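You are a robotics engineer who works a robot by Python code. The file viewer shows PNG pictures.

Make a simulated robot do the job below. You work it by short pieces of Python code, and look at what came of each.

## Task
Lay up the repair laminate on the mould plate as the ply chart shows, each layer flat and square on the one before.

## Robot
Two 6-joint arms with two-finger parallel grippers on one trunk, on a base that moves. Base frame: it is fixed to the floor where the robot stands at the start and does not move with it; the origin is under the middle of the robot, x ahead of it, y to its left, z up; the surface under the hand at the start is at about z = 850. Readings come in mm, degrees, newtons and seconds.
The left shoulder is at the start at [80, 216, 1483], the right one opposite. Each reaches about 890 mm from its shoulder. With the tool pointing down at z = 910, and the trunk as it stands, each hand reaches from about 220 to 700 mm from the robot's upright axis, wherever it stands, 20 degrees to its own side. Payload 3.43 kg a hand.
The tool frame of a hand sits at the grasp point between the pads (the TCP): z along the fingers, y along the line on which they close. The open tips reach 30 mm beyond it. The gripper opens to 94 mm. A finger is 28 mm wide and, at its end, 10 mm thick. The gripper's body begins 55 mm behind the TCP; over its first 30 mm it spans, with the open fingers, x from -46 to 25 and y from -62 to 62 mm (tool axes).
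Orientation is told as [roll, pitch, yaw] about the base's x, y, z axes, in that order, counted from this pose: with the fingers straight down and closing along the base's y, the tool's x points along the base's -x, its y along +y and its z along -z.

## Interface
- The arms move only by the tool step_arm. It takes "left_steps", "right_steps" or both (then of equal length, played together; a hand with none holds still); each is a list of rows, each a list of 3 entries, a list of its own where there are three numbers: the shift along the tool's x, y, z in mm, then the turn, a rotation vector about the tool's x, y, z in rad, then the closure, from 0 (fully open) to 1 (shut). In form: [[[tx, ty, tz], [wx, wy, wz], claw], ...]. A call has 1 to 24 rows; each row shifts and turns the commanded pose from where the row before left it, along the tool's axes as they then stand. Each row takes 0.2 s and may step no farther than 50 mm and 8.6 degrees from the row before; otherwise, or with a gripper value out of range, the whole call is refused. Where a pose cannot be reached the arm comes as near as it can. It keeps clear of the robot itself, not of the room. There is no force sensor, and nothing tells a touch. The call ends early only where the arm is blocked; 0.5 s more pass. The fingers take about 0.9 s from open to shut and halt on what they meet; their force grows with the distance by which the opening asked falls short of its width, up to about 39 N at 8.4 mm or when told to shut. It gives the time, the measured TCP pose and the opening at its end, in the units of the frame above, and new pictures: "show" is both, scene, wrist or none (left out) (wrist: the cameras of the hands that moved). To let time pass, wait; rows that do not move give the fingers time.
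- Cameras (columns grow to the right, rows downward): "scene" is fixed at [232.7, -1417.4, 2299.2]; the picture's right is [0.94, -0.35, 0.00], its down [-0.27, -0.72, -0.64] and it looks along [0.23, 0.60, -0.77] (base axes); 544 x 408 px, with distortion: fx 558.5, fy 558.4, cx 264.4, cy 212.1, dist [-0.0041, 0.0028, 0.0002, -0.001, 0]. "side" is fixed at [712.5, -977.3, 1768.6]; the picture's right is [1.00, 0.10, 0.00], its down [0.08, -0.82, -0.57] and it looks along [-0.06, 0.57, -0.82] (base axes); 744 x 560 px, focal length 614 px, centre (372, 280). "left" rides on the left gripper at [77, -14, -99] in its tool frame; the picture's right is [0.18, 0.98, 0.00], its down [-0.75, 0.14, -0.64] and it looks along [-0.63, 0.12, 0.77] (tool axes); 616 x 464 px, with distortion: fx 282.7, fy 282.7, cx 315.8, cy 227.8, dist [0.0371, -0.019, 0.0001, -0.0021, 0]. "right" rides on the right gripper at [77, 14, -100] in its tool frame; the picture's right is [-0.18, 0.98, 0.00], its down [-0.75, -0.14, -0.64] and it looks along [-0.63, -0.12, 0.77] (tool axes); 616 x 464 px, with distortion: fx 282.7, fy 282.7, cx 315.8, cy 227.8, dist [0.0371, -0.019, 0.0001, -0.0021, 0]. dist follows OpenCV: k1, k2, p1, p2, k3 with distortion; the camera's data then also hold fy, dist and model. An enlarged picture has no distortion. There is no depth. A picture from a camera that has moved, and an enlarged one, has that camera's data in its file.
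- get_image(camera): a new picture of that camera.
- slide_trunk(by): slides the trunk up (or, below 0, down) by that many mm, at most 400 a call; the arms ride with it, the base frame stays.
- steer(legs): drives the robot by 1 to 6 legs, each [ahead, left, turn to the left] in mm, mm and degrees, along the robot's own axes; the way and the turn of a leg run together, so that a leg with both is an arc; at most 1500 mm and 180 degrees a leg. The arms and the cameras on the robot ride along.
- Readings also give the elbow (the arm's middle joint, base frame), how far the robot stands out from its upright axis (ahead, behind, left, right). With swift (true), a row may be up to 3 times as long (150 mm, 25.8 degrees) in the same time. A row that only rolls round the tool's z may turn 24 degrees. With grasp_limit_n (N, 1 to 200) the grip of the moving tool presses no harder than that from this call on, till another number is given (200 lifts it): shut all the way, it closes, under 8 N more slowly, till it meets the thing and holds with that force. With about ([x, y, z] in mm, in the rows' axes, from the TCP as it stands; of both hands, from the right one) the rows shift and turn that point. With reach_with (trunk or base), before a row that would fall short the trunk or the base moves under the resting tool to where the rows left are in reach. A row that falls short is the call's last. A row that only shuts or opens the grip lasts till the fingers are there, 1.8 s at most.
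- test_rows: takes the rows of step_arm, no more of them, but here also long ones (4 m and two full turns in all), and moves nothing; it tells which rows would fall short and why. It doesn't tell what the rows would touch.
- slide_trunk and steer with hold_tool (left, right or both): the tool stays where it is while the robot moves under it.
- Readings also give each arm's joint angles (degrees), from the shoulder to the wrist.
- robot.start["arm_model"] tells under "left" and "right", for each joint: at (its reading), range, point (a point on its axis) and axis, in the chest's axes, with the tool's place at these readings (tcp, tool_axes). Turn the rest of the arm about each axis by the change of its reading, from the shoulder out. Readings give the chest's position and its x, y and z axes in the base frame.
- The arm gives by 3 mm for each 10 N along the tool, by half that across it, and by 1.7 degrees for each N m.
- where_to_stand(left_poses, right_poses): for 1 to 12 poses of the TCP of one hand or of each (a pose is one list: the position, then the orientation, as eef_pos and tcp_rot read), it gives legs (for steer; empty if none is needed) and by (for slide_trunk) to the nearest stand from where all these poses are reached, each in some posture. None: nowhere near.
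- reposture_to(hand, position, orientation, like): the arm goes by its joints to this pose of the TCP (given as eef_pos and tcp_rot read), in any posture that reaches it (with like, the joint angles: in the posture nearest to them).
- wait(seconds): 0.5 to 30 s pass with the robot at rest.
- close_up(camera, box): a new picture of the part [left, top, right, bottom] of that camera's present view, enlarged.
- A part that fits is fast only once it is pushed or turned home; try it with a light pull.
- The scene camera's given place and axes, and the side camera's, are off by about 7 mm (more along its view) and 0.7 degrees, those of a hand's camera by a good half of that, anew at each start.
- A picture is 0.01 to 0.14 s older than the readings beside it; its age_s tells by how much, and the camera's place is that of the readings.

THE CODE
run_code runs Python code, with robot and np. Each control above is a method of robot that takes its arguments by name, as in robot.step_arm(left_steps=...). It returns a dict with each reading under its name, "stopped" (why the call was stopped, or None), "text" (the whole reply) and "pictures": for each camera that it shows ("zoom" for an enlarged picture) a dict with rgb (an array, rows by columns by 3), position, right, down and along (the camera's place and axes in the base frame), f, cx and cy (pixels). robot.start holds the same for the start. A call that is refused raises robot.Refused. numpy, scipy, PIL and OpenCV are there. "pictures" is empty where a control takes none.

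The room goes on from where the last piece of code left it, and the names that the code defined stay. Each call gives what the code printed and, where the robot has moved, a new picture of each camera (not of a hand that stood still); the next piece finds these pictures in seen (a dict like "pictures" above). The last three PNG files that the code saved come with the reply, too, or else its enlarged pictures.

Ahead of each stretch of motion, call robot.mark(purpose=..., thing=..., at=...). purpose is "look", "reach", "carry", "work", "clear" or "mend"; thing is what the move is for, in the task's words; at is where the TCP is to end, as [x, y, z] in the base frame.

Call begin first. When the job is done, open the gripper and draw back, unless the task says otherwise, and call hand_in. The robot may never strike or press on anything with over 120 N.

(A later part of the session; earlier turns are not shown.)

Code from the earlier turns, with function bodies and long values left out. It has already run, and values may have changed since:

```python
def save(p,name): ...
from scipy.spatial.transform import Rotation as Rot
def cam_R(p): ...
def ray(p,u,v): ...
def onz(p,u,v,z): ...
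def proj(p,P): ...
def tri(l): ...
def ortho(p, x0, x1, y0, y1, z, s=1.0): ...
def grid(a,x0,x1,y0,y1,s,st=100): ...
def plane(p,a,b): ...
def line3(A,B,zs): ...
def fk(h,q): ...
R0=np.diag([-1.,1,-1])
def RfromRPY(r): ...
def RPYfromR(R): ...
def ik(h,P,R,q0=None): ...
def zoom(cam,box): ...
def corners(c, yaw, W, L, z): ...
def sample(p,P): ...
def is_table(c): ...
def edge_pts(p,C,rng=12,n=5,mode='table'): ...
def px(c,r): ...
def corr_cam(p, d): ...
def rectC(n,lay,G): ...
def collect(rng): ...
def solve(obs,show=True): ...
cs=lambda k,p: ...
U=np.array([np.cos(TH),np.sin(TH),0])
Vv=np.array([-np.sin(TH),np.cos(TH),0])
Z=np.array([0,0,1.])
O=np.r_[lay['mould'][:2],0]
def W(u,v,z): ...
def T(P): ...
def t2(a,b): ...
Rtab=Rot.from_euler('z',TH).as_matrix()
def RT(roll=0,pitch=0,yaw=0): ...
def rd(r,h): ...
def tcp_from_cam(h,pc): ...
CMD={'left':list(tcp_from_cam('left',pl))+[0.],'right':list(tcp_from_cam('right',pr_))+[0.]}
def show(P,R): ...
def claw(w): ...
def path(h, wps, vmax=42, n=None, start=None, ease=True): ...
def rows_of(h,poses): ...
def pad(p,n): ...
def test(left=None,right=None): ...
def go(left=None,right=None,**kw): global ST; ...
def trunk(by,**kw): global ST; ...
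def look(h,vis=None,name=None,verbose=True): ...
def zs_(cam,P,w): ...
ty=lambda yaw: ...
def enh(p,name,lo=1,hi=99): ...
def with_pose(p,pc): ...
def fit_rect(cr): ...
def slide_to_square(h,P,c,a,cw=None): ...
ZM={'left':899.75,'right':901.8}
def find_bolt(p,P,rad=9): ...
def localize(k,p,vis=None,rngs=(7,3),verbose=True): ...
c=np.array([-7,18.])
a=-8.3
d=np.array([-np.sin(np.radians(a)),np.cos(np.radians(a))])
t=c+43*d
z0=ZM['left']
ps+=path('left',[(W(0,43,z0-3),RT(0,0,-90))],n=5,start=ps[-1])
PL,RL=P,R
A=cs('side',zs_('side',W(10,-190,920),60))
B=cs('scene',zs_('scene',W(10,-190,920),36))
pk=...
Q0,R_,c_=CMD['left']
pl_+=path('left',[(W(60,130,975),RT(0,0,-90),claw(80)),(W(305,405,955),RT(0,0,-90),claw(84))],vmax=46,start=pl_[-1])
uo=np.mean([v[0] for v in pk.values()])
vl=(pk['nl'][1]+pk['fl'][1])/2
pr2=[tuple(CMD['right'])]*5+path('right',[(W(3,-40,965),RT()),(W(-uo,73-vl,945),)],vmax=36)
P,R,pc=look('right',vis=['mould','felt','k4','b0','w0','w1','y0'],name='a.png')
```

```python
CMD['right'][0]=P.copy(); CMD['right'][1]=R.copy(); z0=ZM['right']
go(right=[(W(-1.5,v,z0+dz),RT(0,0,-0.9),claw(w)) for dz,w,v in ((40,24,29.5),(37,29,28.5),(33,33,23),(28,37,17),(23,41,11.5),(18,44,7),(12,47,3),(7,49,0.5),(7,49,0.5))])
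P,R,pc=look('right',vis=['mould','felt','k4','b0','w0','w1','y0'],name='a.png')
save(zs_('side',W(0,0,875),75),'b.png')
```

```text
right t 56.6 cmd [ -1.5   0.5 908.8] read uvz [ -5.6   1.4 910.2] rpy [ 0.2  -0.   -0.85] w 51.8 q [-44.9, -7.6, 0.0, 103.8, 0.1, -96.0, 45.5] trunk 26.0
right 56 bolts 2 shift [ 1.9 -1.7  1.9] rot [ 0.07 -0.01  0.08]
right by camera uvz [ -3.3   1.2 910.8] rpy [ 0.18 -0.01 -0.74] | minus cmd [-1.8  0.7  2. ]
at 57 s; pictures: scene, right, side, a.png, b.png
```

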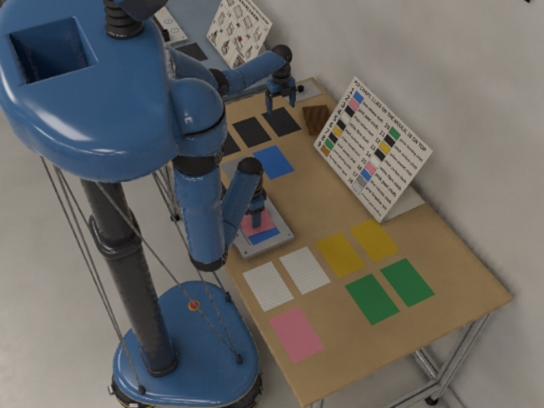

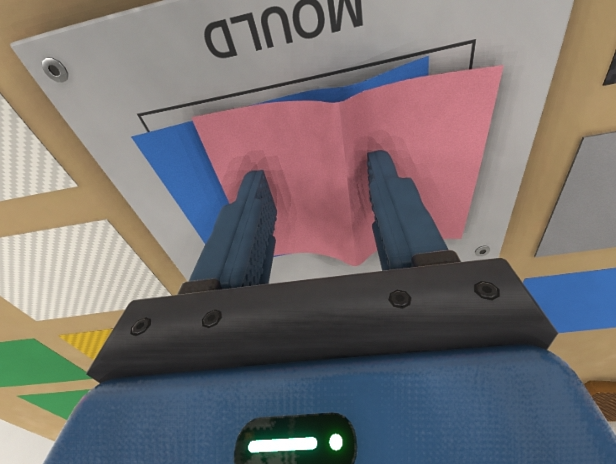

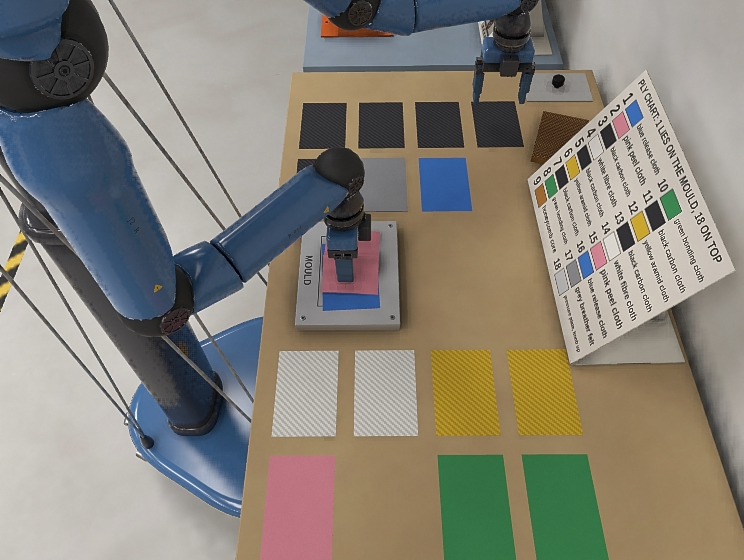

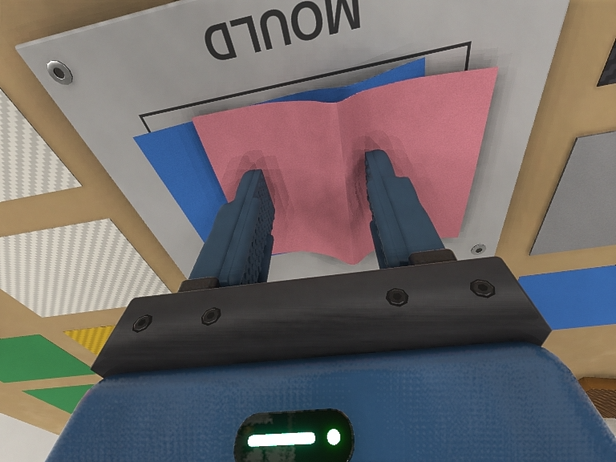

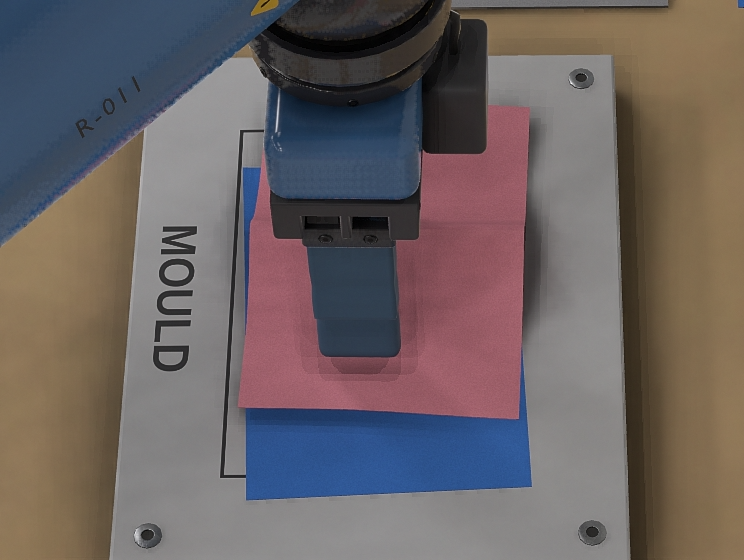

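```python
A=cs('side',zs_('side',W(0,0,875),75))
for nm,l,a in (('apex near',(340,102),(252,222)),('apex far',(358,263),(527,226)),('right near',(192,116),(239,406)),('left far',(459,236),(529,107)),('blue right near',(134,137),(246,500)),('blue left near',(425,57),(243,168))):
    print(nm,T(tri([(pc,*l),(A,*a)])).round(1))
print(T(onz(A,519,418,872)).round(1),T(onz(pc,497,68,870)).round(1),T(onz(A,532,486,867.3)).round(1))
test(left=path('left',[(W(319,410,876),)]))
save(zoom('right',[160,40,520,280]),'a.png'); save(zs_('scene',W(0,0,875),42),'b.png')
```

```text
apex near [-45.1  19.7 886.3]
apex far [ 55.3  17.7 885.1]
right near [-48.  -50.7 871. ]
left far [ 56.8  84.8 871.8]
blue right near [-43.7 -87.3 867. ]
blue left near [-51.2  58.9 868.4]
[ 52.  -57.1 872. ] [-41.   89.7 870. ] [ 56.3 -82.5 867.3]
left hand would fall short: row 3, 4 (row 3: the arm is stretched; short by 15.0 mm and 0.0 degrees; the last pose is in reach with the trunk moved by -150.0 mm; with reach_with the robot looks for a place from which the rows are in reach)
at 57 s; pictures: scene, side, a.png, b.png
```

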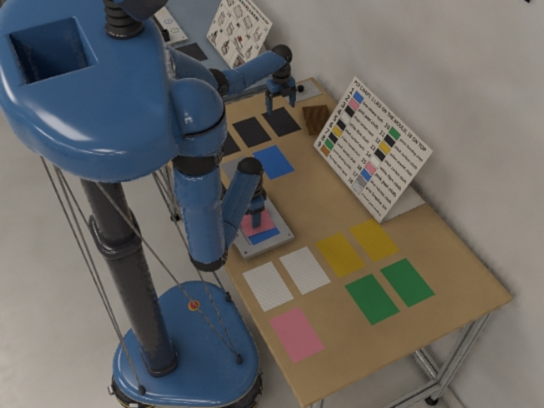

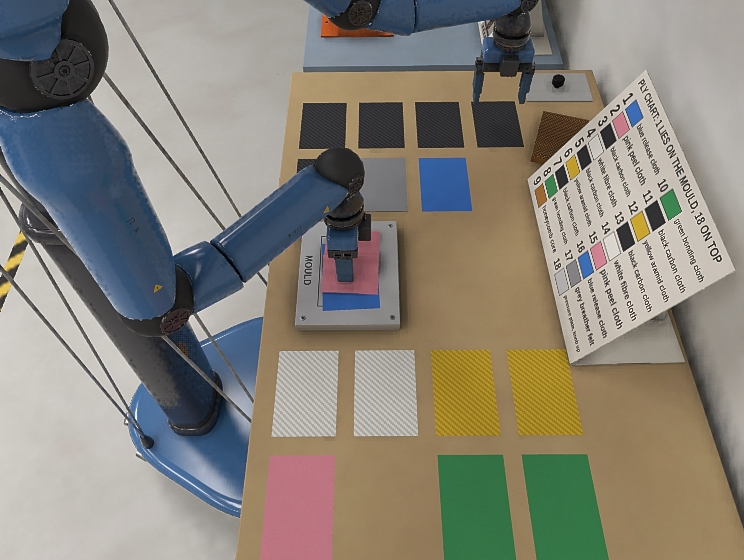

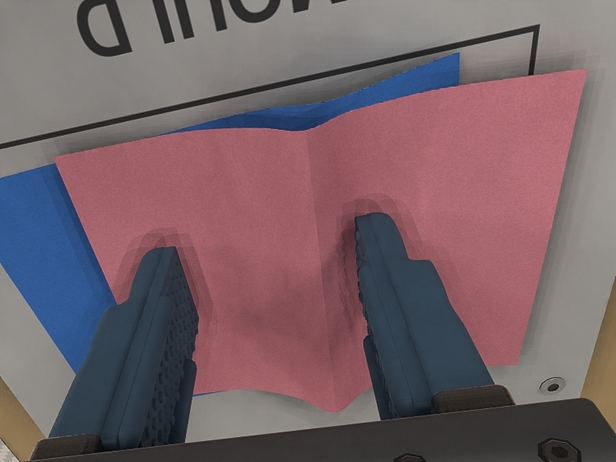

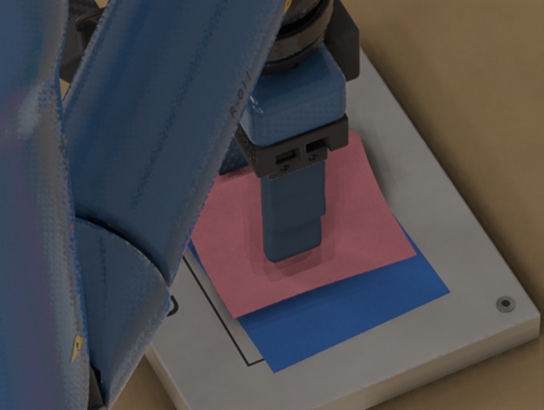

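```python
_tcp0=tcp_from_cam
DEL={'left':np.array([-3.7,-0.15,0]),'right':np.array([1.0,0.65,0])}
def tcp_from_cam(h,pc):
    P,R=_tcp0(h,pc); return P+R@DEL[h], Rot.from_euler('z',-0.47,degrees=True).as_matrix()@R
def sync(h,vis=None,name=None):
    P,R,pc=look(h,vis,name); CMD[h][0]=P.copy(); CMD[h][1]=R.copy(); return P,R,pc
NEAR=['mould','felt','k4','b0','w0','w1','y0']
sync('right',NEAR); sync('left',['k2','k3','k1','felt'])
robot.mark(purpose='mend',thing='pink peel cloth',at=[float(x) for x in W(0,86,900)])
Q0,R_,c_=CMD['right']
pr2=[(Q0+Z*d,R_,claw(58)) for d in (6,18)]; pr2+=path('right',[(W(0,-40,945),RT(0,0,40),claw(60)),(W(6.3,-91,930),RT(0,0,88)),(W(6.3,-91,912),RT(0,0,92.8))],start=pr2[-1],vmax=46,n=9)
pl_=path('left',[(W(60,150,950),RT(0,0,-92),claw(60)),(W(8,104,911),RT(0,0,-92.9))],vmax=46,n=len(pr2)+1)
mx=max(np.degrees(np.linalg.norm(r[1])) for r in rows_of('right',pr2)); print(mx)
if mx>8.5:
    pr2=pr2[:2]+path('right',[(W(0,-40,945),RT(0,0,40),claw(60)),(W(6.3,-91,930),RT(0,0,88)),(W(6.3,-91,912),RT(0,0,92.8))],start=pr2[1],vmax=52)
    pl_=path('left',[(W(60,150,950),RT(0,0,-92),claw(60)),(W(8,104,911),RT(0,0,-92.9))],vmax=46,n=len(pr2))
test(pl_,pr2); go(pl_,pr2)
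PL,RL,pcl=look('left',NEAR,'a.png'); PR,RR_,pcr=look('right',NEAR,'b.png'); save(zs_('side',W(0,0,875),75),'c.png')
```

```text
right 56 bolts 2 shift [ 1.9 -1.7  1.9] rot [ 0.07 -0.01  0.08]
right by camera uvz [ -4.3   1.9 910.8] rpy [ 0.18 -0.01 -1.21] | minus cmd [-2.8  1.4  2. ]
left 33 bolts 0 shift [ 3.5  1.  -1.6] rot [-0.13 -0.14 -0.05]
left by camera uvz [309.7 398.6 953.7] rpy [ -0.11  -0.94 -90.7 ] | minus cmd [ 4.7 -6.4 -1.3]
12.878445919328126
every row is in reach
left t 60.9 cmd [  8. 104. 911.] read uvz [  5.9 103.2 908.1] rpy [  0.2    0.5  -92.05] w 59.9 q [-26.3, -16.1, 0.0, 110.8, -0.5, -94.7, -65.6] trunk 26.0
right t 60.9 cmd [  6.3 -91.  912. ] read uvz [  6.6 -91.6 911.3] rpy [ 0.2   0.2  92.95] w 59.6 q [-28.6, -14.8, 0.0, 110.4, -0.1, -95.7, -64.6] trunk 26.0
left 23 bolts 2 shift [ 1.6  0.9 -2.1] rot [ 0.07 -0.21 -0.11]
left by camera uvz [  7.2 103.  906.2] rpy [  0.29   0.52 -92.55] | minus cmd [-0.8 -1.  -4.8]
right 20 bolts 2 shift [0.4 0.8 0.5] rot [ 0.08  0.02 -0.  ]
right by camera uvz [  6.2 -91.7 911.9] rpy [ 0.07  0.05 92.59] | minus cmd [-0.1 -0.7 -0.1]
at 61 s; pictures: scene, right, left, side, a.png, b.png, c.png
```

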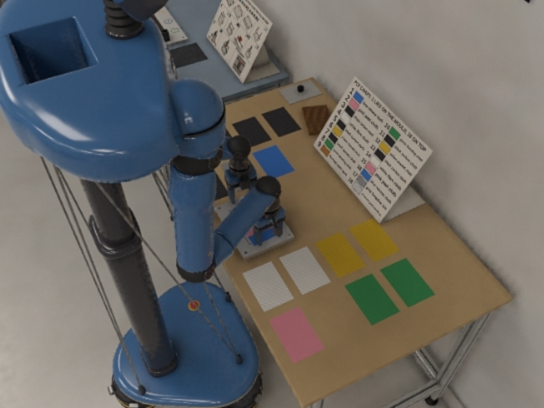

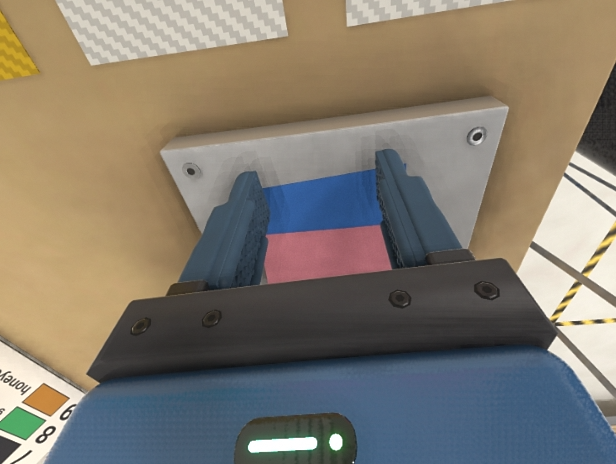

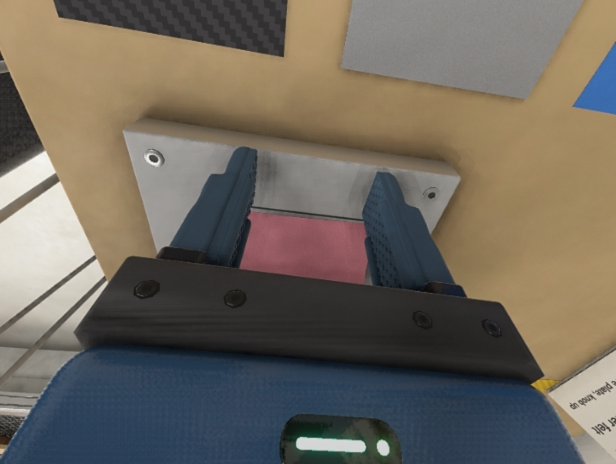

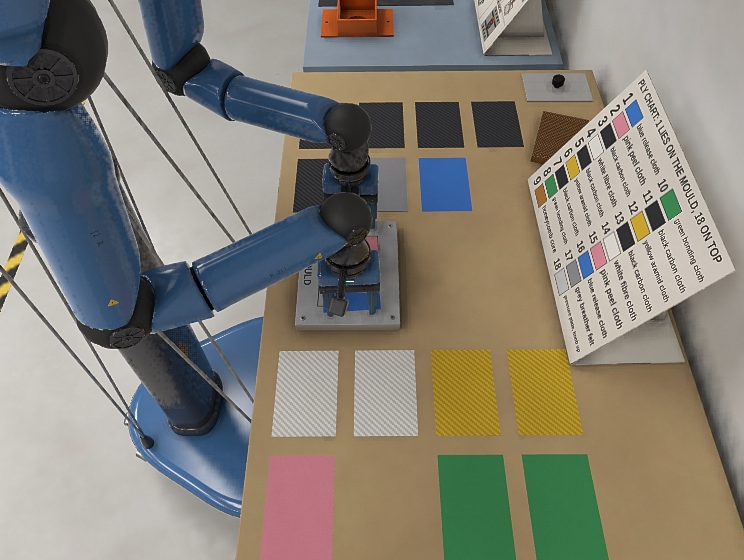

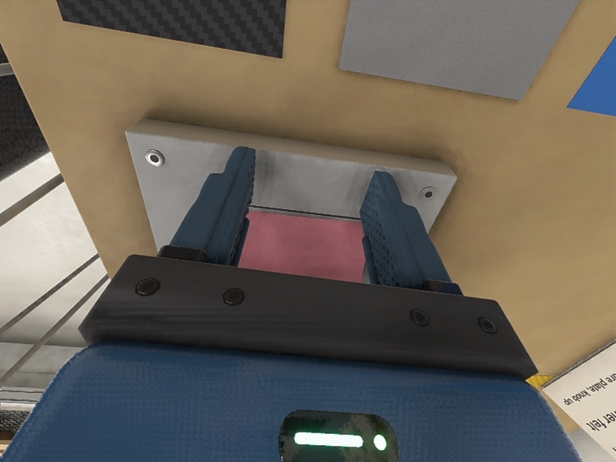

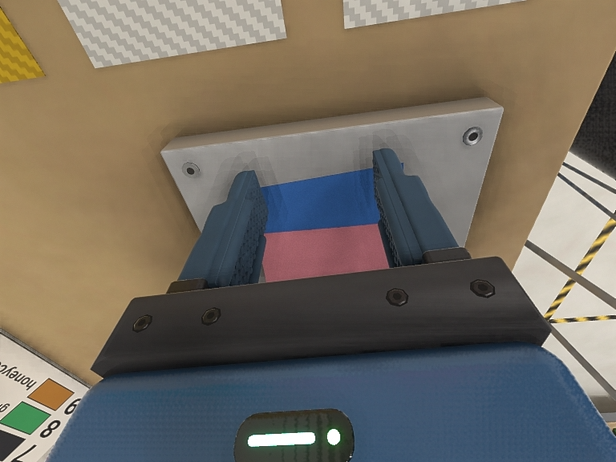

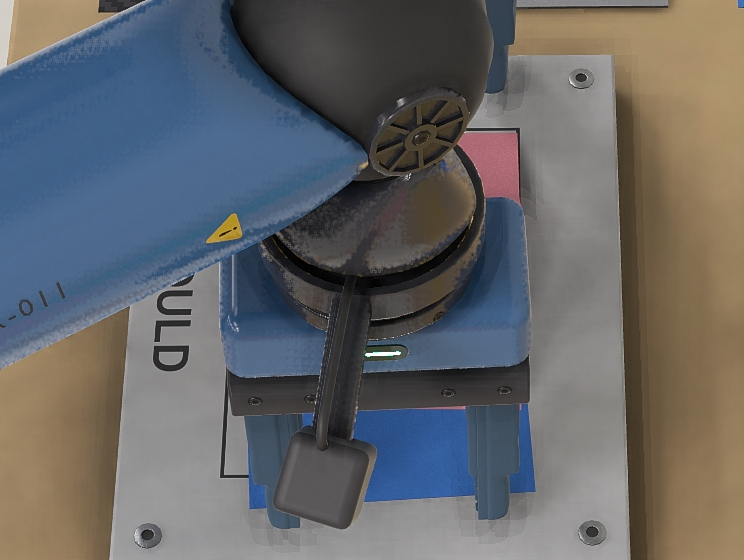

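```python
print('blue right edge',T(onz(pcr,262,188,867.3)).round(1),T(onz(pcr,372,170,867.3)).round(1))
print('pink right edge',T(onz(pcr,266,233,869)).round(1),T(onz(pcr,378,225,869)).round(1))
print('pink left edge',T(onz(pcl,250,211,868)).round(1),T(onz(pcl,362,222,868)).round(1))
A=cs('side',zs_('side',W(0,0,875),75)); print(T(onz(A,518,134,868)).round(1),T(onz(A,535,491,867.3)).round(1),T(onz(A,249,508,867.3)).round(1))
save(zs_('scene',W(0,0,875),42),'a.png')
```

```text
blue right edge [ 39.7 -85.5 867.3] [-25.1 -89.  867.3]
pink right edge [ 45.2 -52.1 869. ] [-28.7 -49.4 869. ]
pink left edge [-26.7  74.4 868. ] [ 43.2  75.9 868. ]
[ 52.5  74.7 868. ] [ 57.4 -84.6 867.3] [-42.5 -90.8 867.3]
at 61 s; pictures: a.png
```

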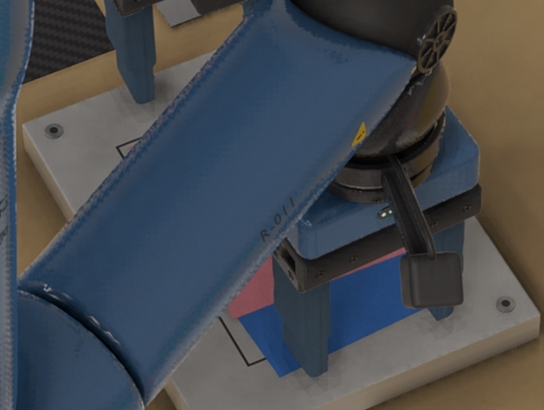

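```python
def RL_(lean,yaw): return Rtab@Rot.from_euler('x',lean,degrees=True).as_matrix()@Rot.from_euler('z',yaw,degrees=True).as_matrix()@R0
CMD['left'][:2]=[PL,RL]; CMD['right'][:2]=[PR,RR_]
pr2=path('right',[(W(3,-103,910),RL_(35,90))],n=7)+[(W(3,-104,904),RL_(35,90),claw(60)),(W(3,-104,900.5),RL_(35,90),claw(60))]
pr2+=path('right',[(W(2,-84.5,900.5),)],n=4,start=pr2[-1])
pl_=path('left',[(W(6,102,945),RT(0,0,-90)),(W(3,60,958),),(W(3,28,952),)],n=len(pr2))
test(pl_,pr2); go(pl_,pr2)
PL,RL,pcl=look('left',NEAR,'a.png'); PR,RR_,pcr=look('right',NEAR,'b.png'); save(zs_('scene',W(0,0,890),48),'c.png')
```

```text
every row is in reach
left t 64.7 cmd [  3.  28. 952.] read uvz [  2.6  29.1 954.4] rpy [ -0.4    0.2  -89.75] w 59.9 q [-39.2, -9.5, 0.0, 113.3, 0.1, -104.2, -50.3] trunk 26.0
right t 64.7 cmd [  2.  -84.5 900.5] read uvz [  1.7 -89.7 903.3] rpy [ -0.   -34.2   90.75] w 59.5 q [-3.1, -19.4, 0.0, 105.9, 34.3, -85.9, -90.2] trunk 26.0
left 14 bolts 1 shift [ 0.9  2.4 -1.8] rot [ 0.11 -0.16  0.1 ]
left by camera uvz [  3.2  27.9 952.8] rpy [ -0.26   0.23 -90.11] | minus cmd [ 0.2 -0.1  0.8]
right 19 bolts 2 shift [ 0.3 -0.8  0.4] rot [-0.15 -0.09 -0.06]
right by camera uvz [  2.5 -92.  902.3] rpy [ -0.17 -34.1   90.4 ] | minus cmd [ 0.5 -7.5  1.8]
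at 65 s; pictures: scene, right, left, side, a.png, b.png, c.png
```

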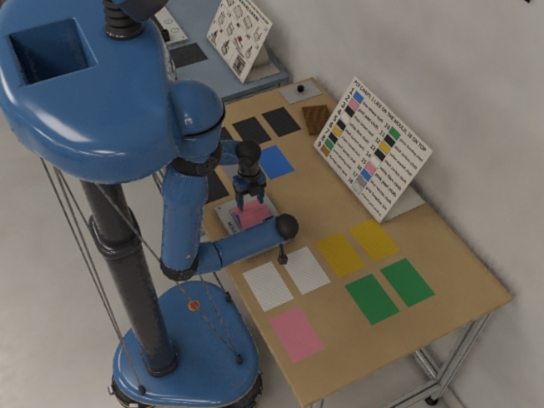

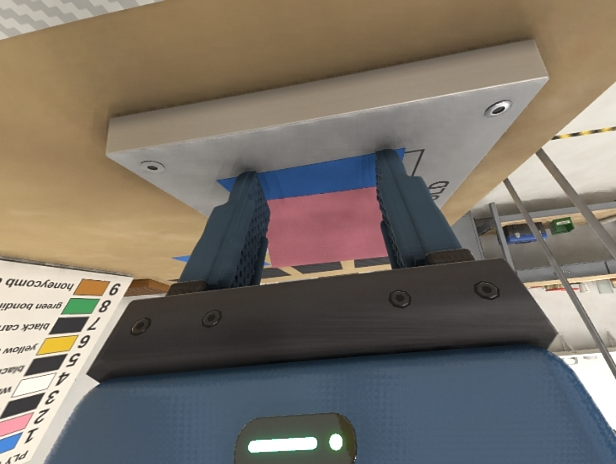

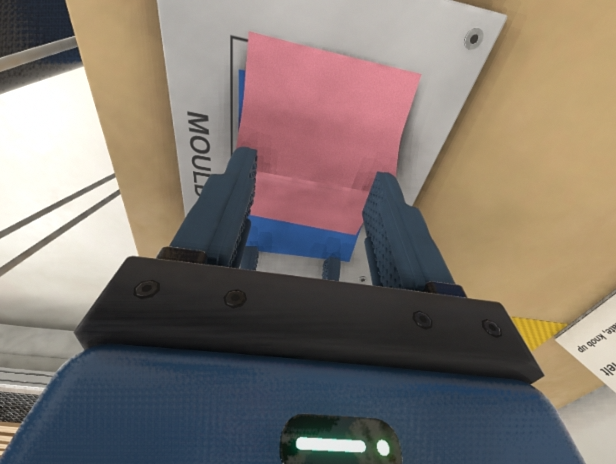

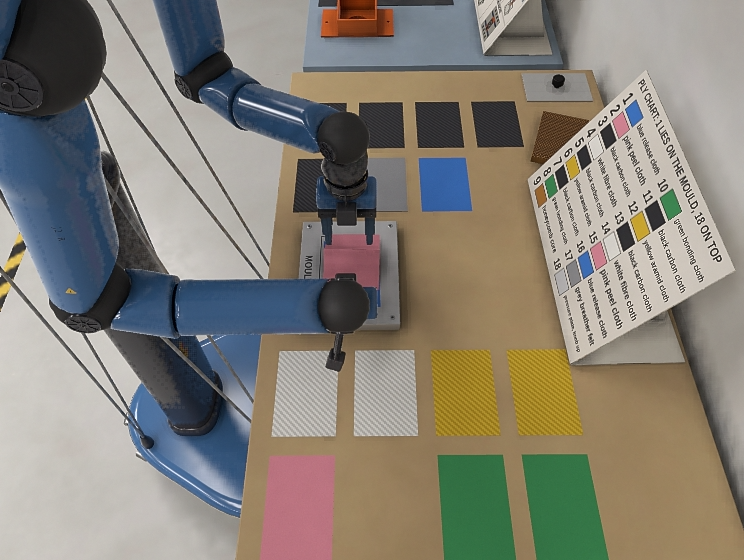

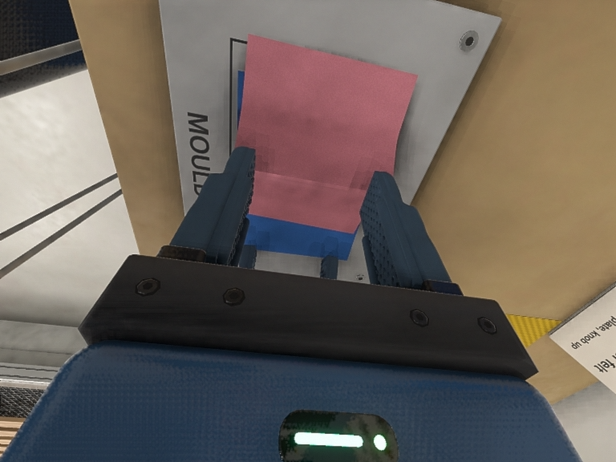

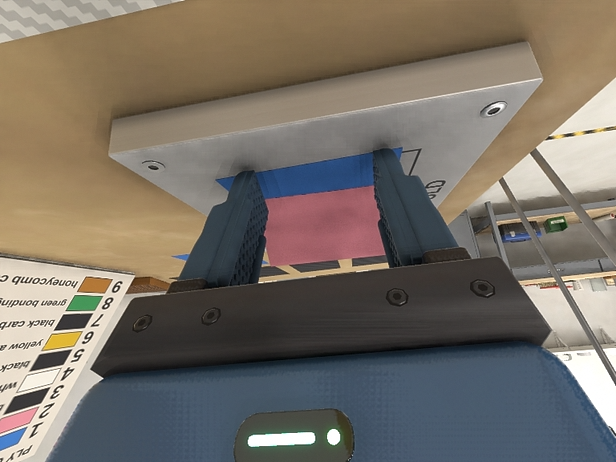

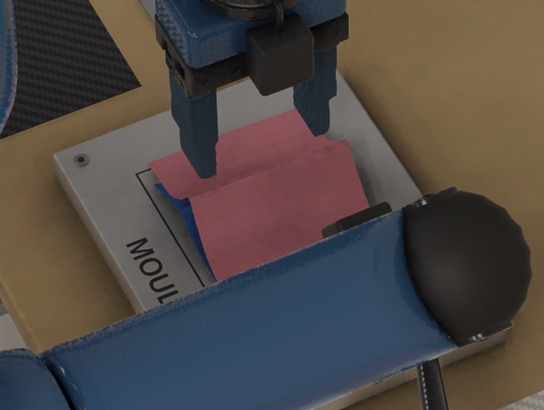

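```python
A=cs('side',zs_('side',W(0,0,885),60)); B=cs('scene',zs_('scene',W(0,0,890),48))
print('blue right',T(onz(pcr,216,180,867.3)).round(1),T(onz(pcr,402,148,867.3)).round(1))
print('pink right',T(onz(pcr,268,199,868.5)).round(1),T(onz(pcr,374,187,868.5)).round(1),T(onz(pcl,350,233,868.5)).round(1))
print('pink left',T(tri([(pcl,248,35),(B,148,164)])).round(1),T(tri([(pcl,416,75),(B,296,109)])).round(1),'blue left near',T(onz(pcl,238,71,868.5)).round(1))
save(A,'a.png'); save(zoom('left',[200,20,440,280]),'b.png')
```

```text
blue right [ 56.4 -79.9 867.3] [-42.7 -82.2 867.3]
pink right [ 37.2 -47.  868.5] [-31.3 -41.  868.5] [ 50.2 -45.6 868.5]
pink left [-43.4  81.4 868. ] [ 54.2  80.7 867.5] blue left near [-48.3  62.7 868.5]
at 65 s; pictures: a.png, b.png
```

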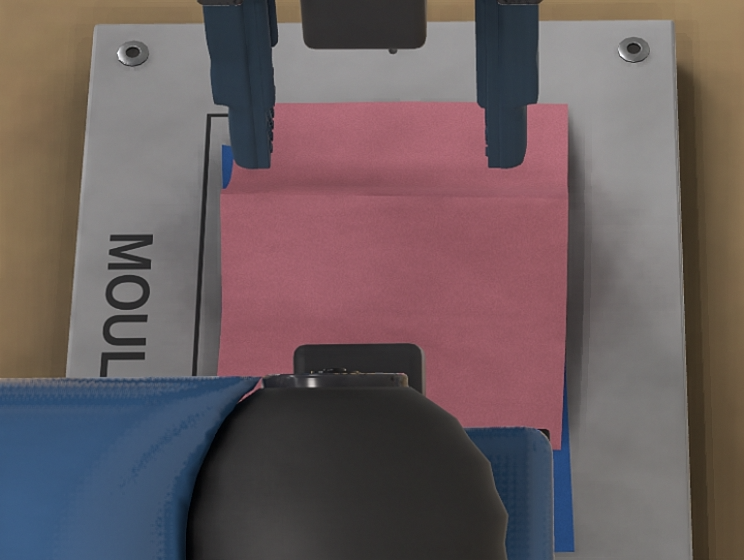

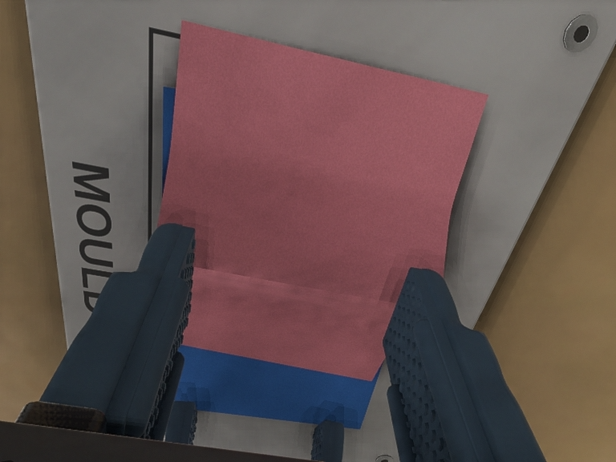

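```python
CMD['left'][:2]=[PL,RL]
z0=ZM['left']
pl_=[(W(4.5,v,z0+h),RT(0,0,-89.5),claw(60)) for h,v in ((46,21),(38,19),(33,15),(28,9),(23,3),(18,-2),(13,-5.5),(8,-7),(8,-7))]
Pr,Rr,cr_=CMD['right']; pr2=[(Pr-3*Vv+.3*Z,Rr,cr_),(Pr-6*Vv+.5*Z,Rr,cr_)]
test(pl_,pr2); go(pl_,pr2)
PL,RL,pcl=look('left',NEAR,'a.png'); PR,RR_,pcr=look('right',NEAR,'b.png'); save(zs_('scene',W(0,0,880),48),'c.png')
```

```text
every row is in reach
left t 67.4 cmd [  4.5  -7.  907.8] read uvz [  3.7  -5.6 909.3] rpy [ -0.1   -0.4  -89.15] w 59.9 q [-44.0, -6.3, 0.0, 102.2, 0.4, -95.7, -45.0] trunk 26.0
right t 67.4 cmd [  2.  -90.5 901. ] read uvz [  3.2 -89.8 902.6] rpy [  0.   -35.3   90.45] w 59.3 q [-1.9, -19.6, 0.0, 105.6, 35.3, -86.1, -91.2] trunk 26.0
left 9 bolts 0 shift [ 1.4 -1.  -1. ] rot [ 0.03 -0.13  0.  ]
left by camera uvz [  4.6  -9.1 908. ] rpy [  0.02  -0.4  -89.63] | minus cmd [ 0.1 -2.1  0.3]
right 18 bolts 2 shift [ 0.7 -1.6  1. ] rot [-0.23 -0.07 -0.03]
right by camera uvz [  2.4 -92.7 902.2] rpy [ -0.14 -34.95  90.01] | minus cmd [ 0.4 -2.2  1.2]
at 67 s; pictures: scene, left, side, a.png, b.png, c.png
```

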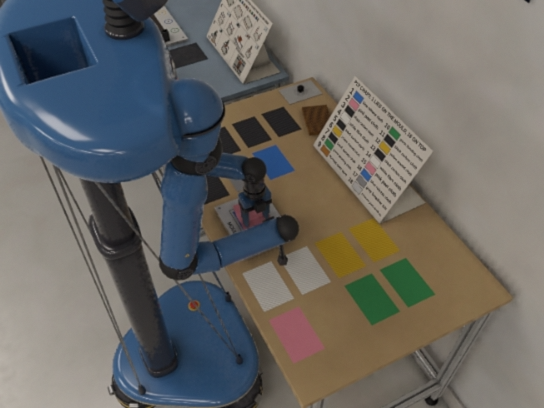

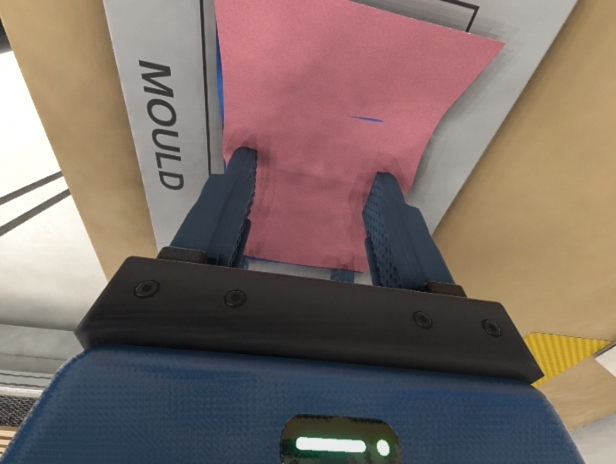

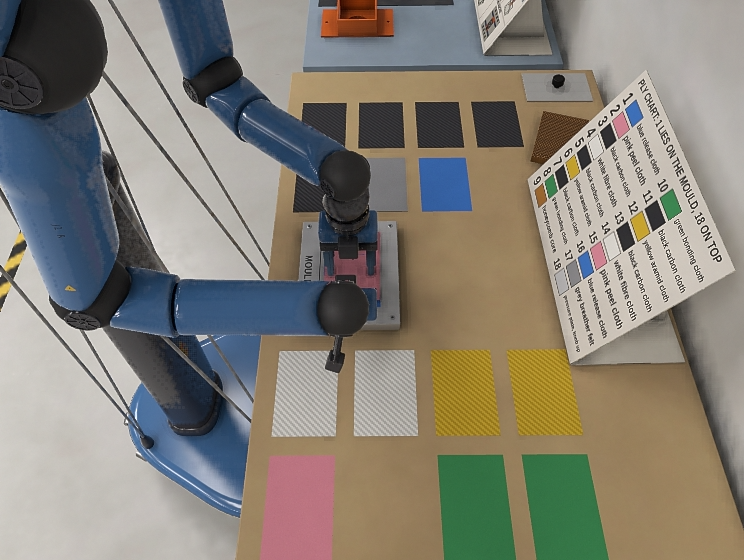

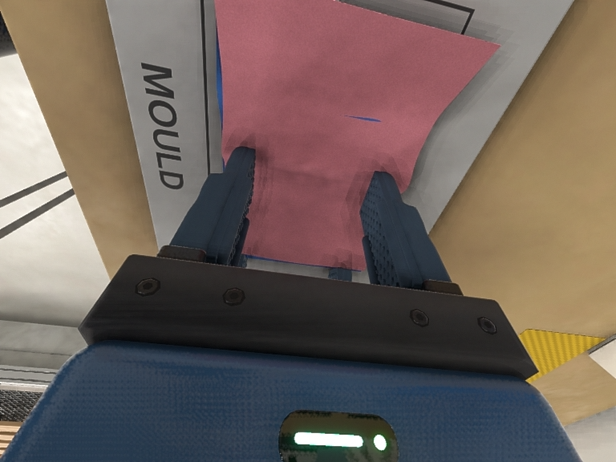

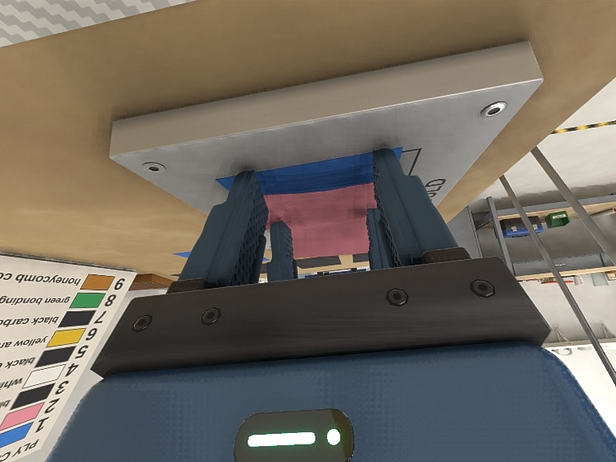

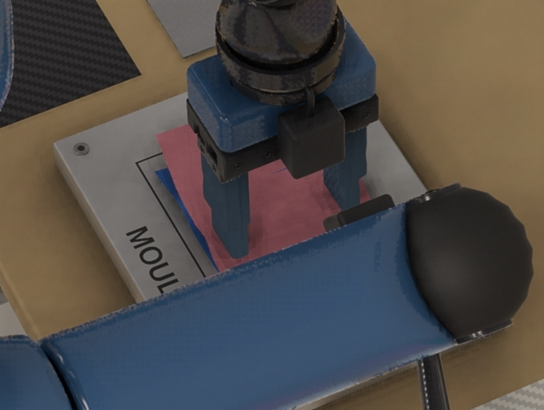

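```python
A=cs('side',zs_('side',W(0,0,885),60)); B=cs('scene',zs_('scene',W(0,0,880),48)); save(A,'a.png')
print('right end',[T(x).round(1) for x in line3(plane(pcr,(268,194),(374,184)),plane(pcl,(247,255),(362,272)),[880])])
n1,c1=plane(pcr,(268,194),(374,184)); n2,c2=plane(pcl,(247,255),(362,272))
for u in (-30,30): print(T(np.linalg.solve(np.array([n1,n2,U]),[c1,c2,U@O+u])).round(1))
save(zoom('right',[200,130,430,290]),'b.png'); save(zoom('left',[190,0,530,280]),'c.png')
```

```text
right end [array([-49.1, -69. , 880. ])]
[-30.  -69.7 879.3]
[ 30.  -73.  876.9]
at 67 s; pictures: a.png, b.png, c.png
```

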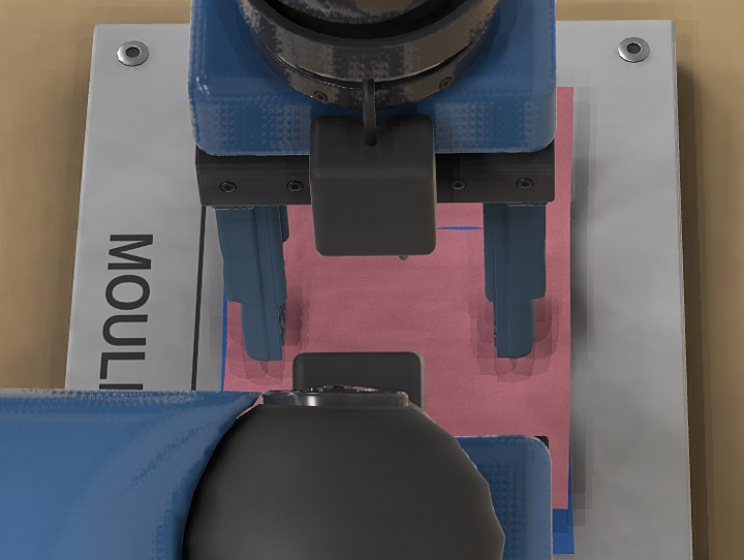

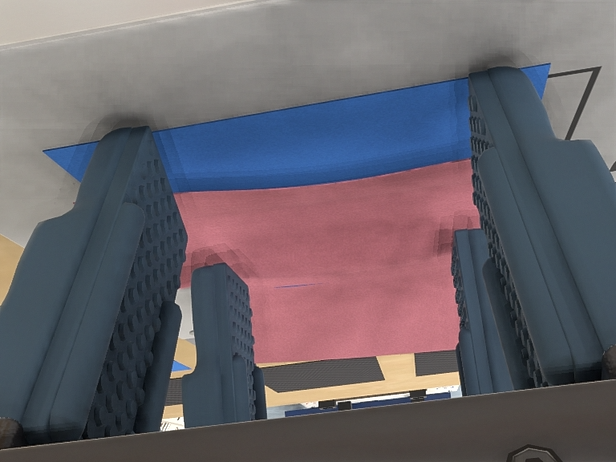

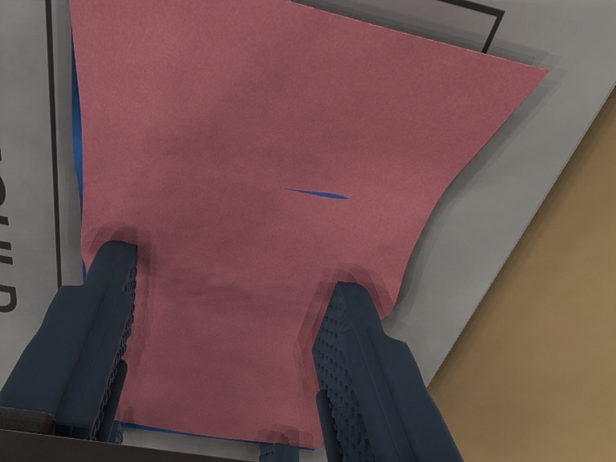

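```python
print('left far',T(tri([(pcl,500,45),(A,573,87)])).round(1))
Q=CMD['left'][0]; R_,c_=CMD['left'][1:]
go(left=[(Q+dv*Vv+dz*Z,R_,c_) for dv,dz in ((1,5),(1,11),(-2,12),(-6,12),(-9,11),(-9,11))])
PL,RL,pcl=look('left',NEAR,'a.png'); PR,RR_,pcr=look('right',NEAR,'b.png')
A=cs('side',zs_('side',W(0,0,885),60)); save(A,'c.png')
```

```text
left far [ 57.4  68.  890.8]
left t 68.7 cmd [  4.5 -16.  918.8] read uvz [  4.4 -14.7 921.3] rpy [ -0.1   -0.4  -89.25] w 59.9 q [-45.1, -5.2, 0.0, 103.2, 0.4, -97.7, -43.9] trunk 26.0
left 9 bolts 0 shift [ 1.8 -1.  -0.5] rot [ 0.04 -0.16  0.01]
left by camera uvz [  5.1 -18.6 919.3] rpy [ -0.01  -0.36 -89.7 ] | minus cmd [ 0.6 -2.6  0.5]
right 22 bolts 2 shift [ 0.2 -1.8  0.4] rot [ 0.03 -0.14 -0.18]
right by camera uvz [  2.3 -92.7 902.2] rpy [ -0.25 -35.21  89.92] | minus cmd [ 0.3 -2.2  1.2]
at 69 s; pictures: scene, left, side, a.png, b.png, c.png
```

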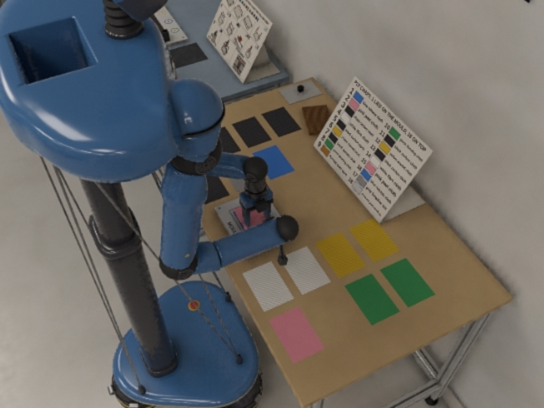

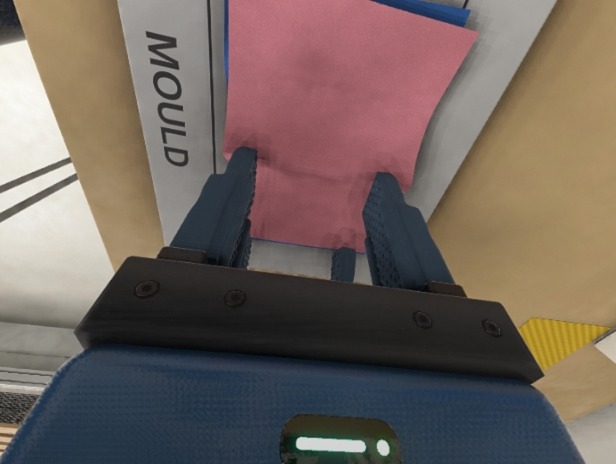

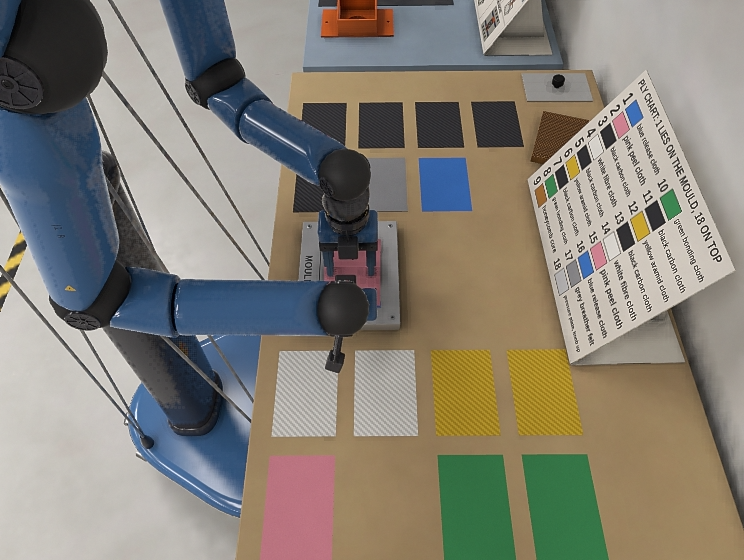

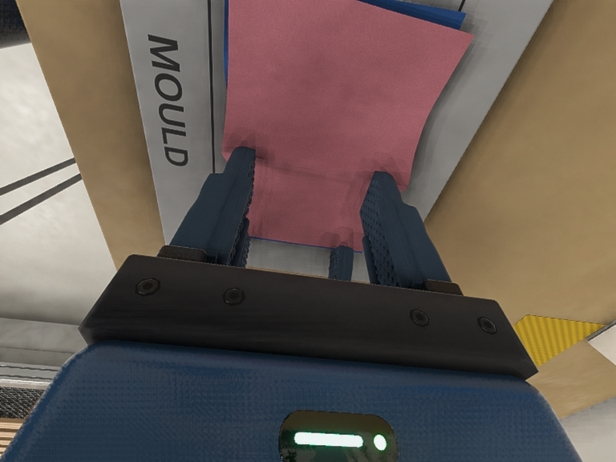

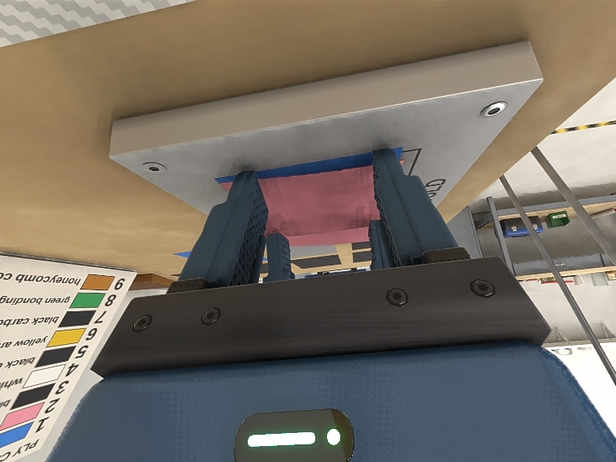

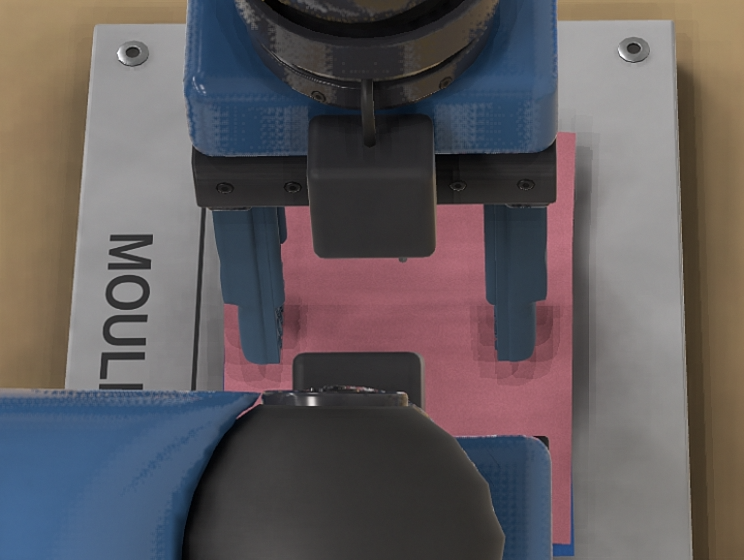

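```python
print('pink left far',T(tri([(pcl,473,36),(A,576,133)])).round(1),'blue left far',T(onz(pcl,465,13,869)).round(1))
n1,c1=plane(pcr,(260,178),(372,165)); n2,c2=plane(pcl,(250,236),(328,246))
for u in (-30,30): print('pink right',T(np.linalg.solve(np.array([n1,n2,U]),[c1,c2,U@O+u])).round(1))
print('pink right far',T(tri([(pcr,217,183),(A,571,543)])).round(1),'blue',T(tri([(pcr,215,179),(A,574,555)])).round(1), 'blue right near',T(onz(pcr,402,148,867.3)).round(1))
print('ridge',T(onz(pcl,222,160,886)).round(1),T(onz(pcl,408,188,886)).round(1), T(onz(A,573,305,886)).round(1))
```

```text
pink left far [ 58.   58.8 880.2] blue left far [ 54.6  64.9 869. ]
pink right [-30.  -78.9 872.6]
pink right [ 30.  -79.7 870.2]
pink right far [ 56.4 -78.2 868.5] blue [ 56.8 -80.8 866.9] blue right near [-42.8 -81.7 867.3]
ridge [-43.  -15.8 886. ] [ 58.  -12.5 886. ] [ 57.2  -8.1 886. ]
at 69 s; pictures: none, as the robot has not moved
```

```python
CMD['right'][:2]=[PR-1*Z,RR_]; CMD['left'][:2]=[PL,RL]; z0=ZM['left']
Pr,Rr,cr_=CMD['right']
pr2=[(Pr+dv*Vv+dz*Z,Rr,cr_) for dv,dz in ((-5,3),(-16,10))]; pr2+=path('right',[(W(30,-170,950),RL_(15,90),claw(75)),(W(63,-300,960),RL_(0,90),claw(84))],start=pr2[-1],vmax=40)
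t0=T(PL)
pl_=[tuple(CMD['left'])]*3+[(W(t0[0]-du,t0[1]+dv,z0+h),RT(0,0,-89.7+dy),claw(60)) for du,dv,dy,h in ((.7,.5,.6,14),(1.3,1,1.2,8),(1.6,1,1.5,2),(1.6,1,1.5,-2),(1.6,1,1.5,-3))]
pl_+=path('left',[(W(t0[0]-1.6-5.5,t0[1]+1+8.5,z0-2.5),RT(0,0,-89.1))],n=4,start=pl_[-1])
test(pl_,pr2); go(pl_,pr2)
PL,RL,pcl=look('left',NEAR,'a.png')
A=cs('side',zs_('side',W(0,0,875),75)); save(A,'b.png'); save(zs_('scene',W(0,0,880),48),'c.png')
```

```text
every row is in reach
left t 71.7 cmd [ -2.   -9.1 897.2] read uvz [ -4.1  -6.2 901.3] rpy [  0.    -0.1  -88.15] w 60.1 q [-45.1, -7.1, 0.0, 101.6, 0.1, -94.3, -42.8] trunk 26.0
right t 71.7 cmd [  63. -300.  960.] read uvz [  63.  -296.6  958.5] rpy [ 0.1   0.1  90.65] w 84.0 q [15.1, -8.5, 0.0, 113.3, -0.3, -104.8, -106.1] trunk 26.0
left 11 bolts 0 shift [ 1.8 -1.  -0.1] rot [ 0.03 -0.13 -0.06]
left by camera uvz [ -2.6  -9.2 900.3] rpy [  0.12  -0.23 -88.6 ] | minus cmd [-0.6 -0.1  3.1]
at 72 s; pictures: scene, right, left, side, a.png, b.png, c.png
```

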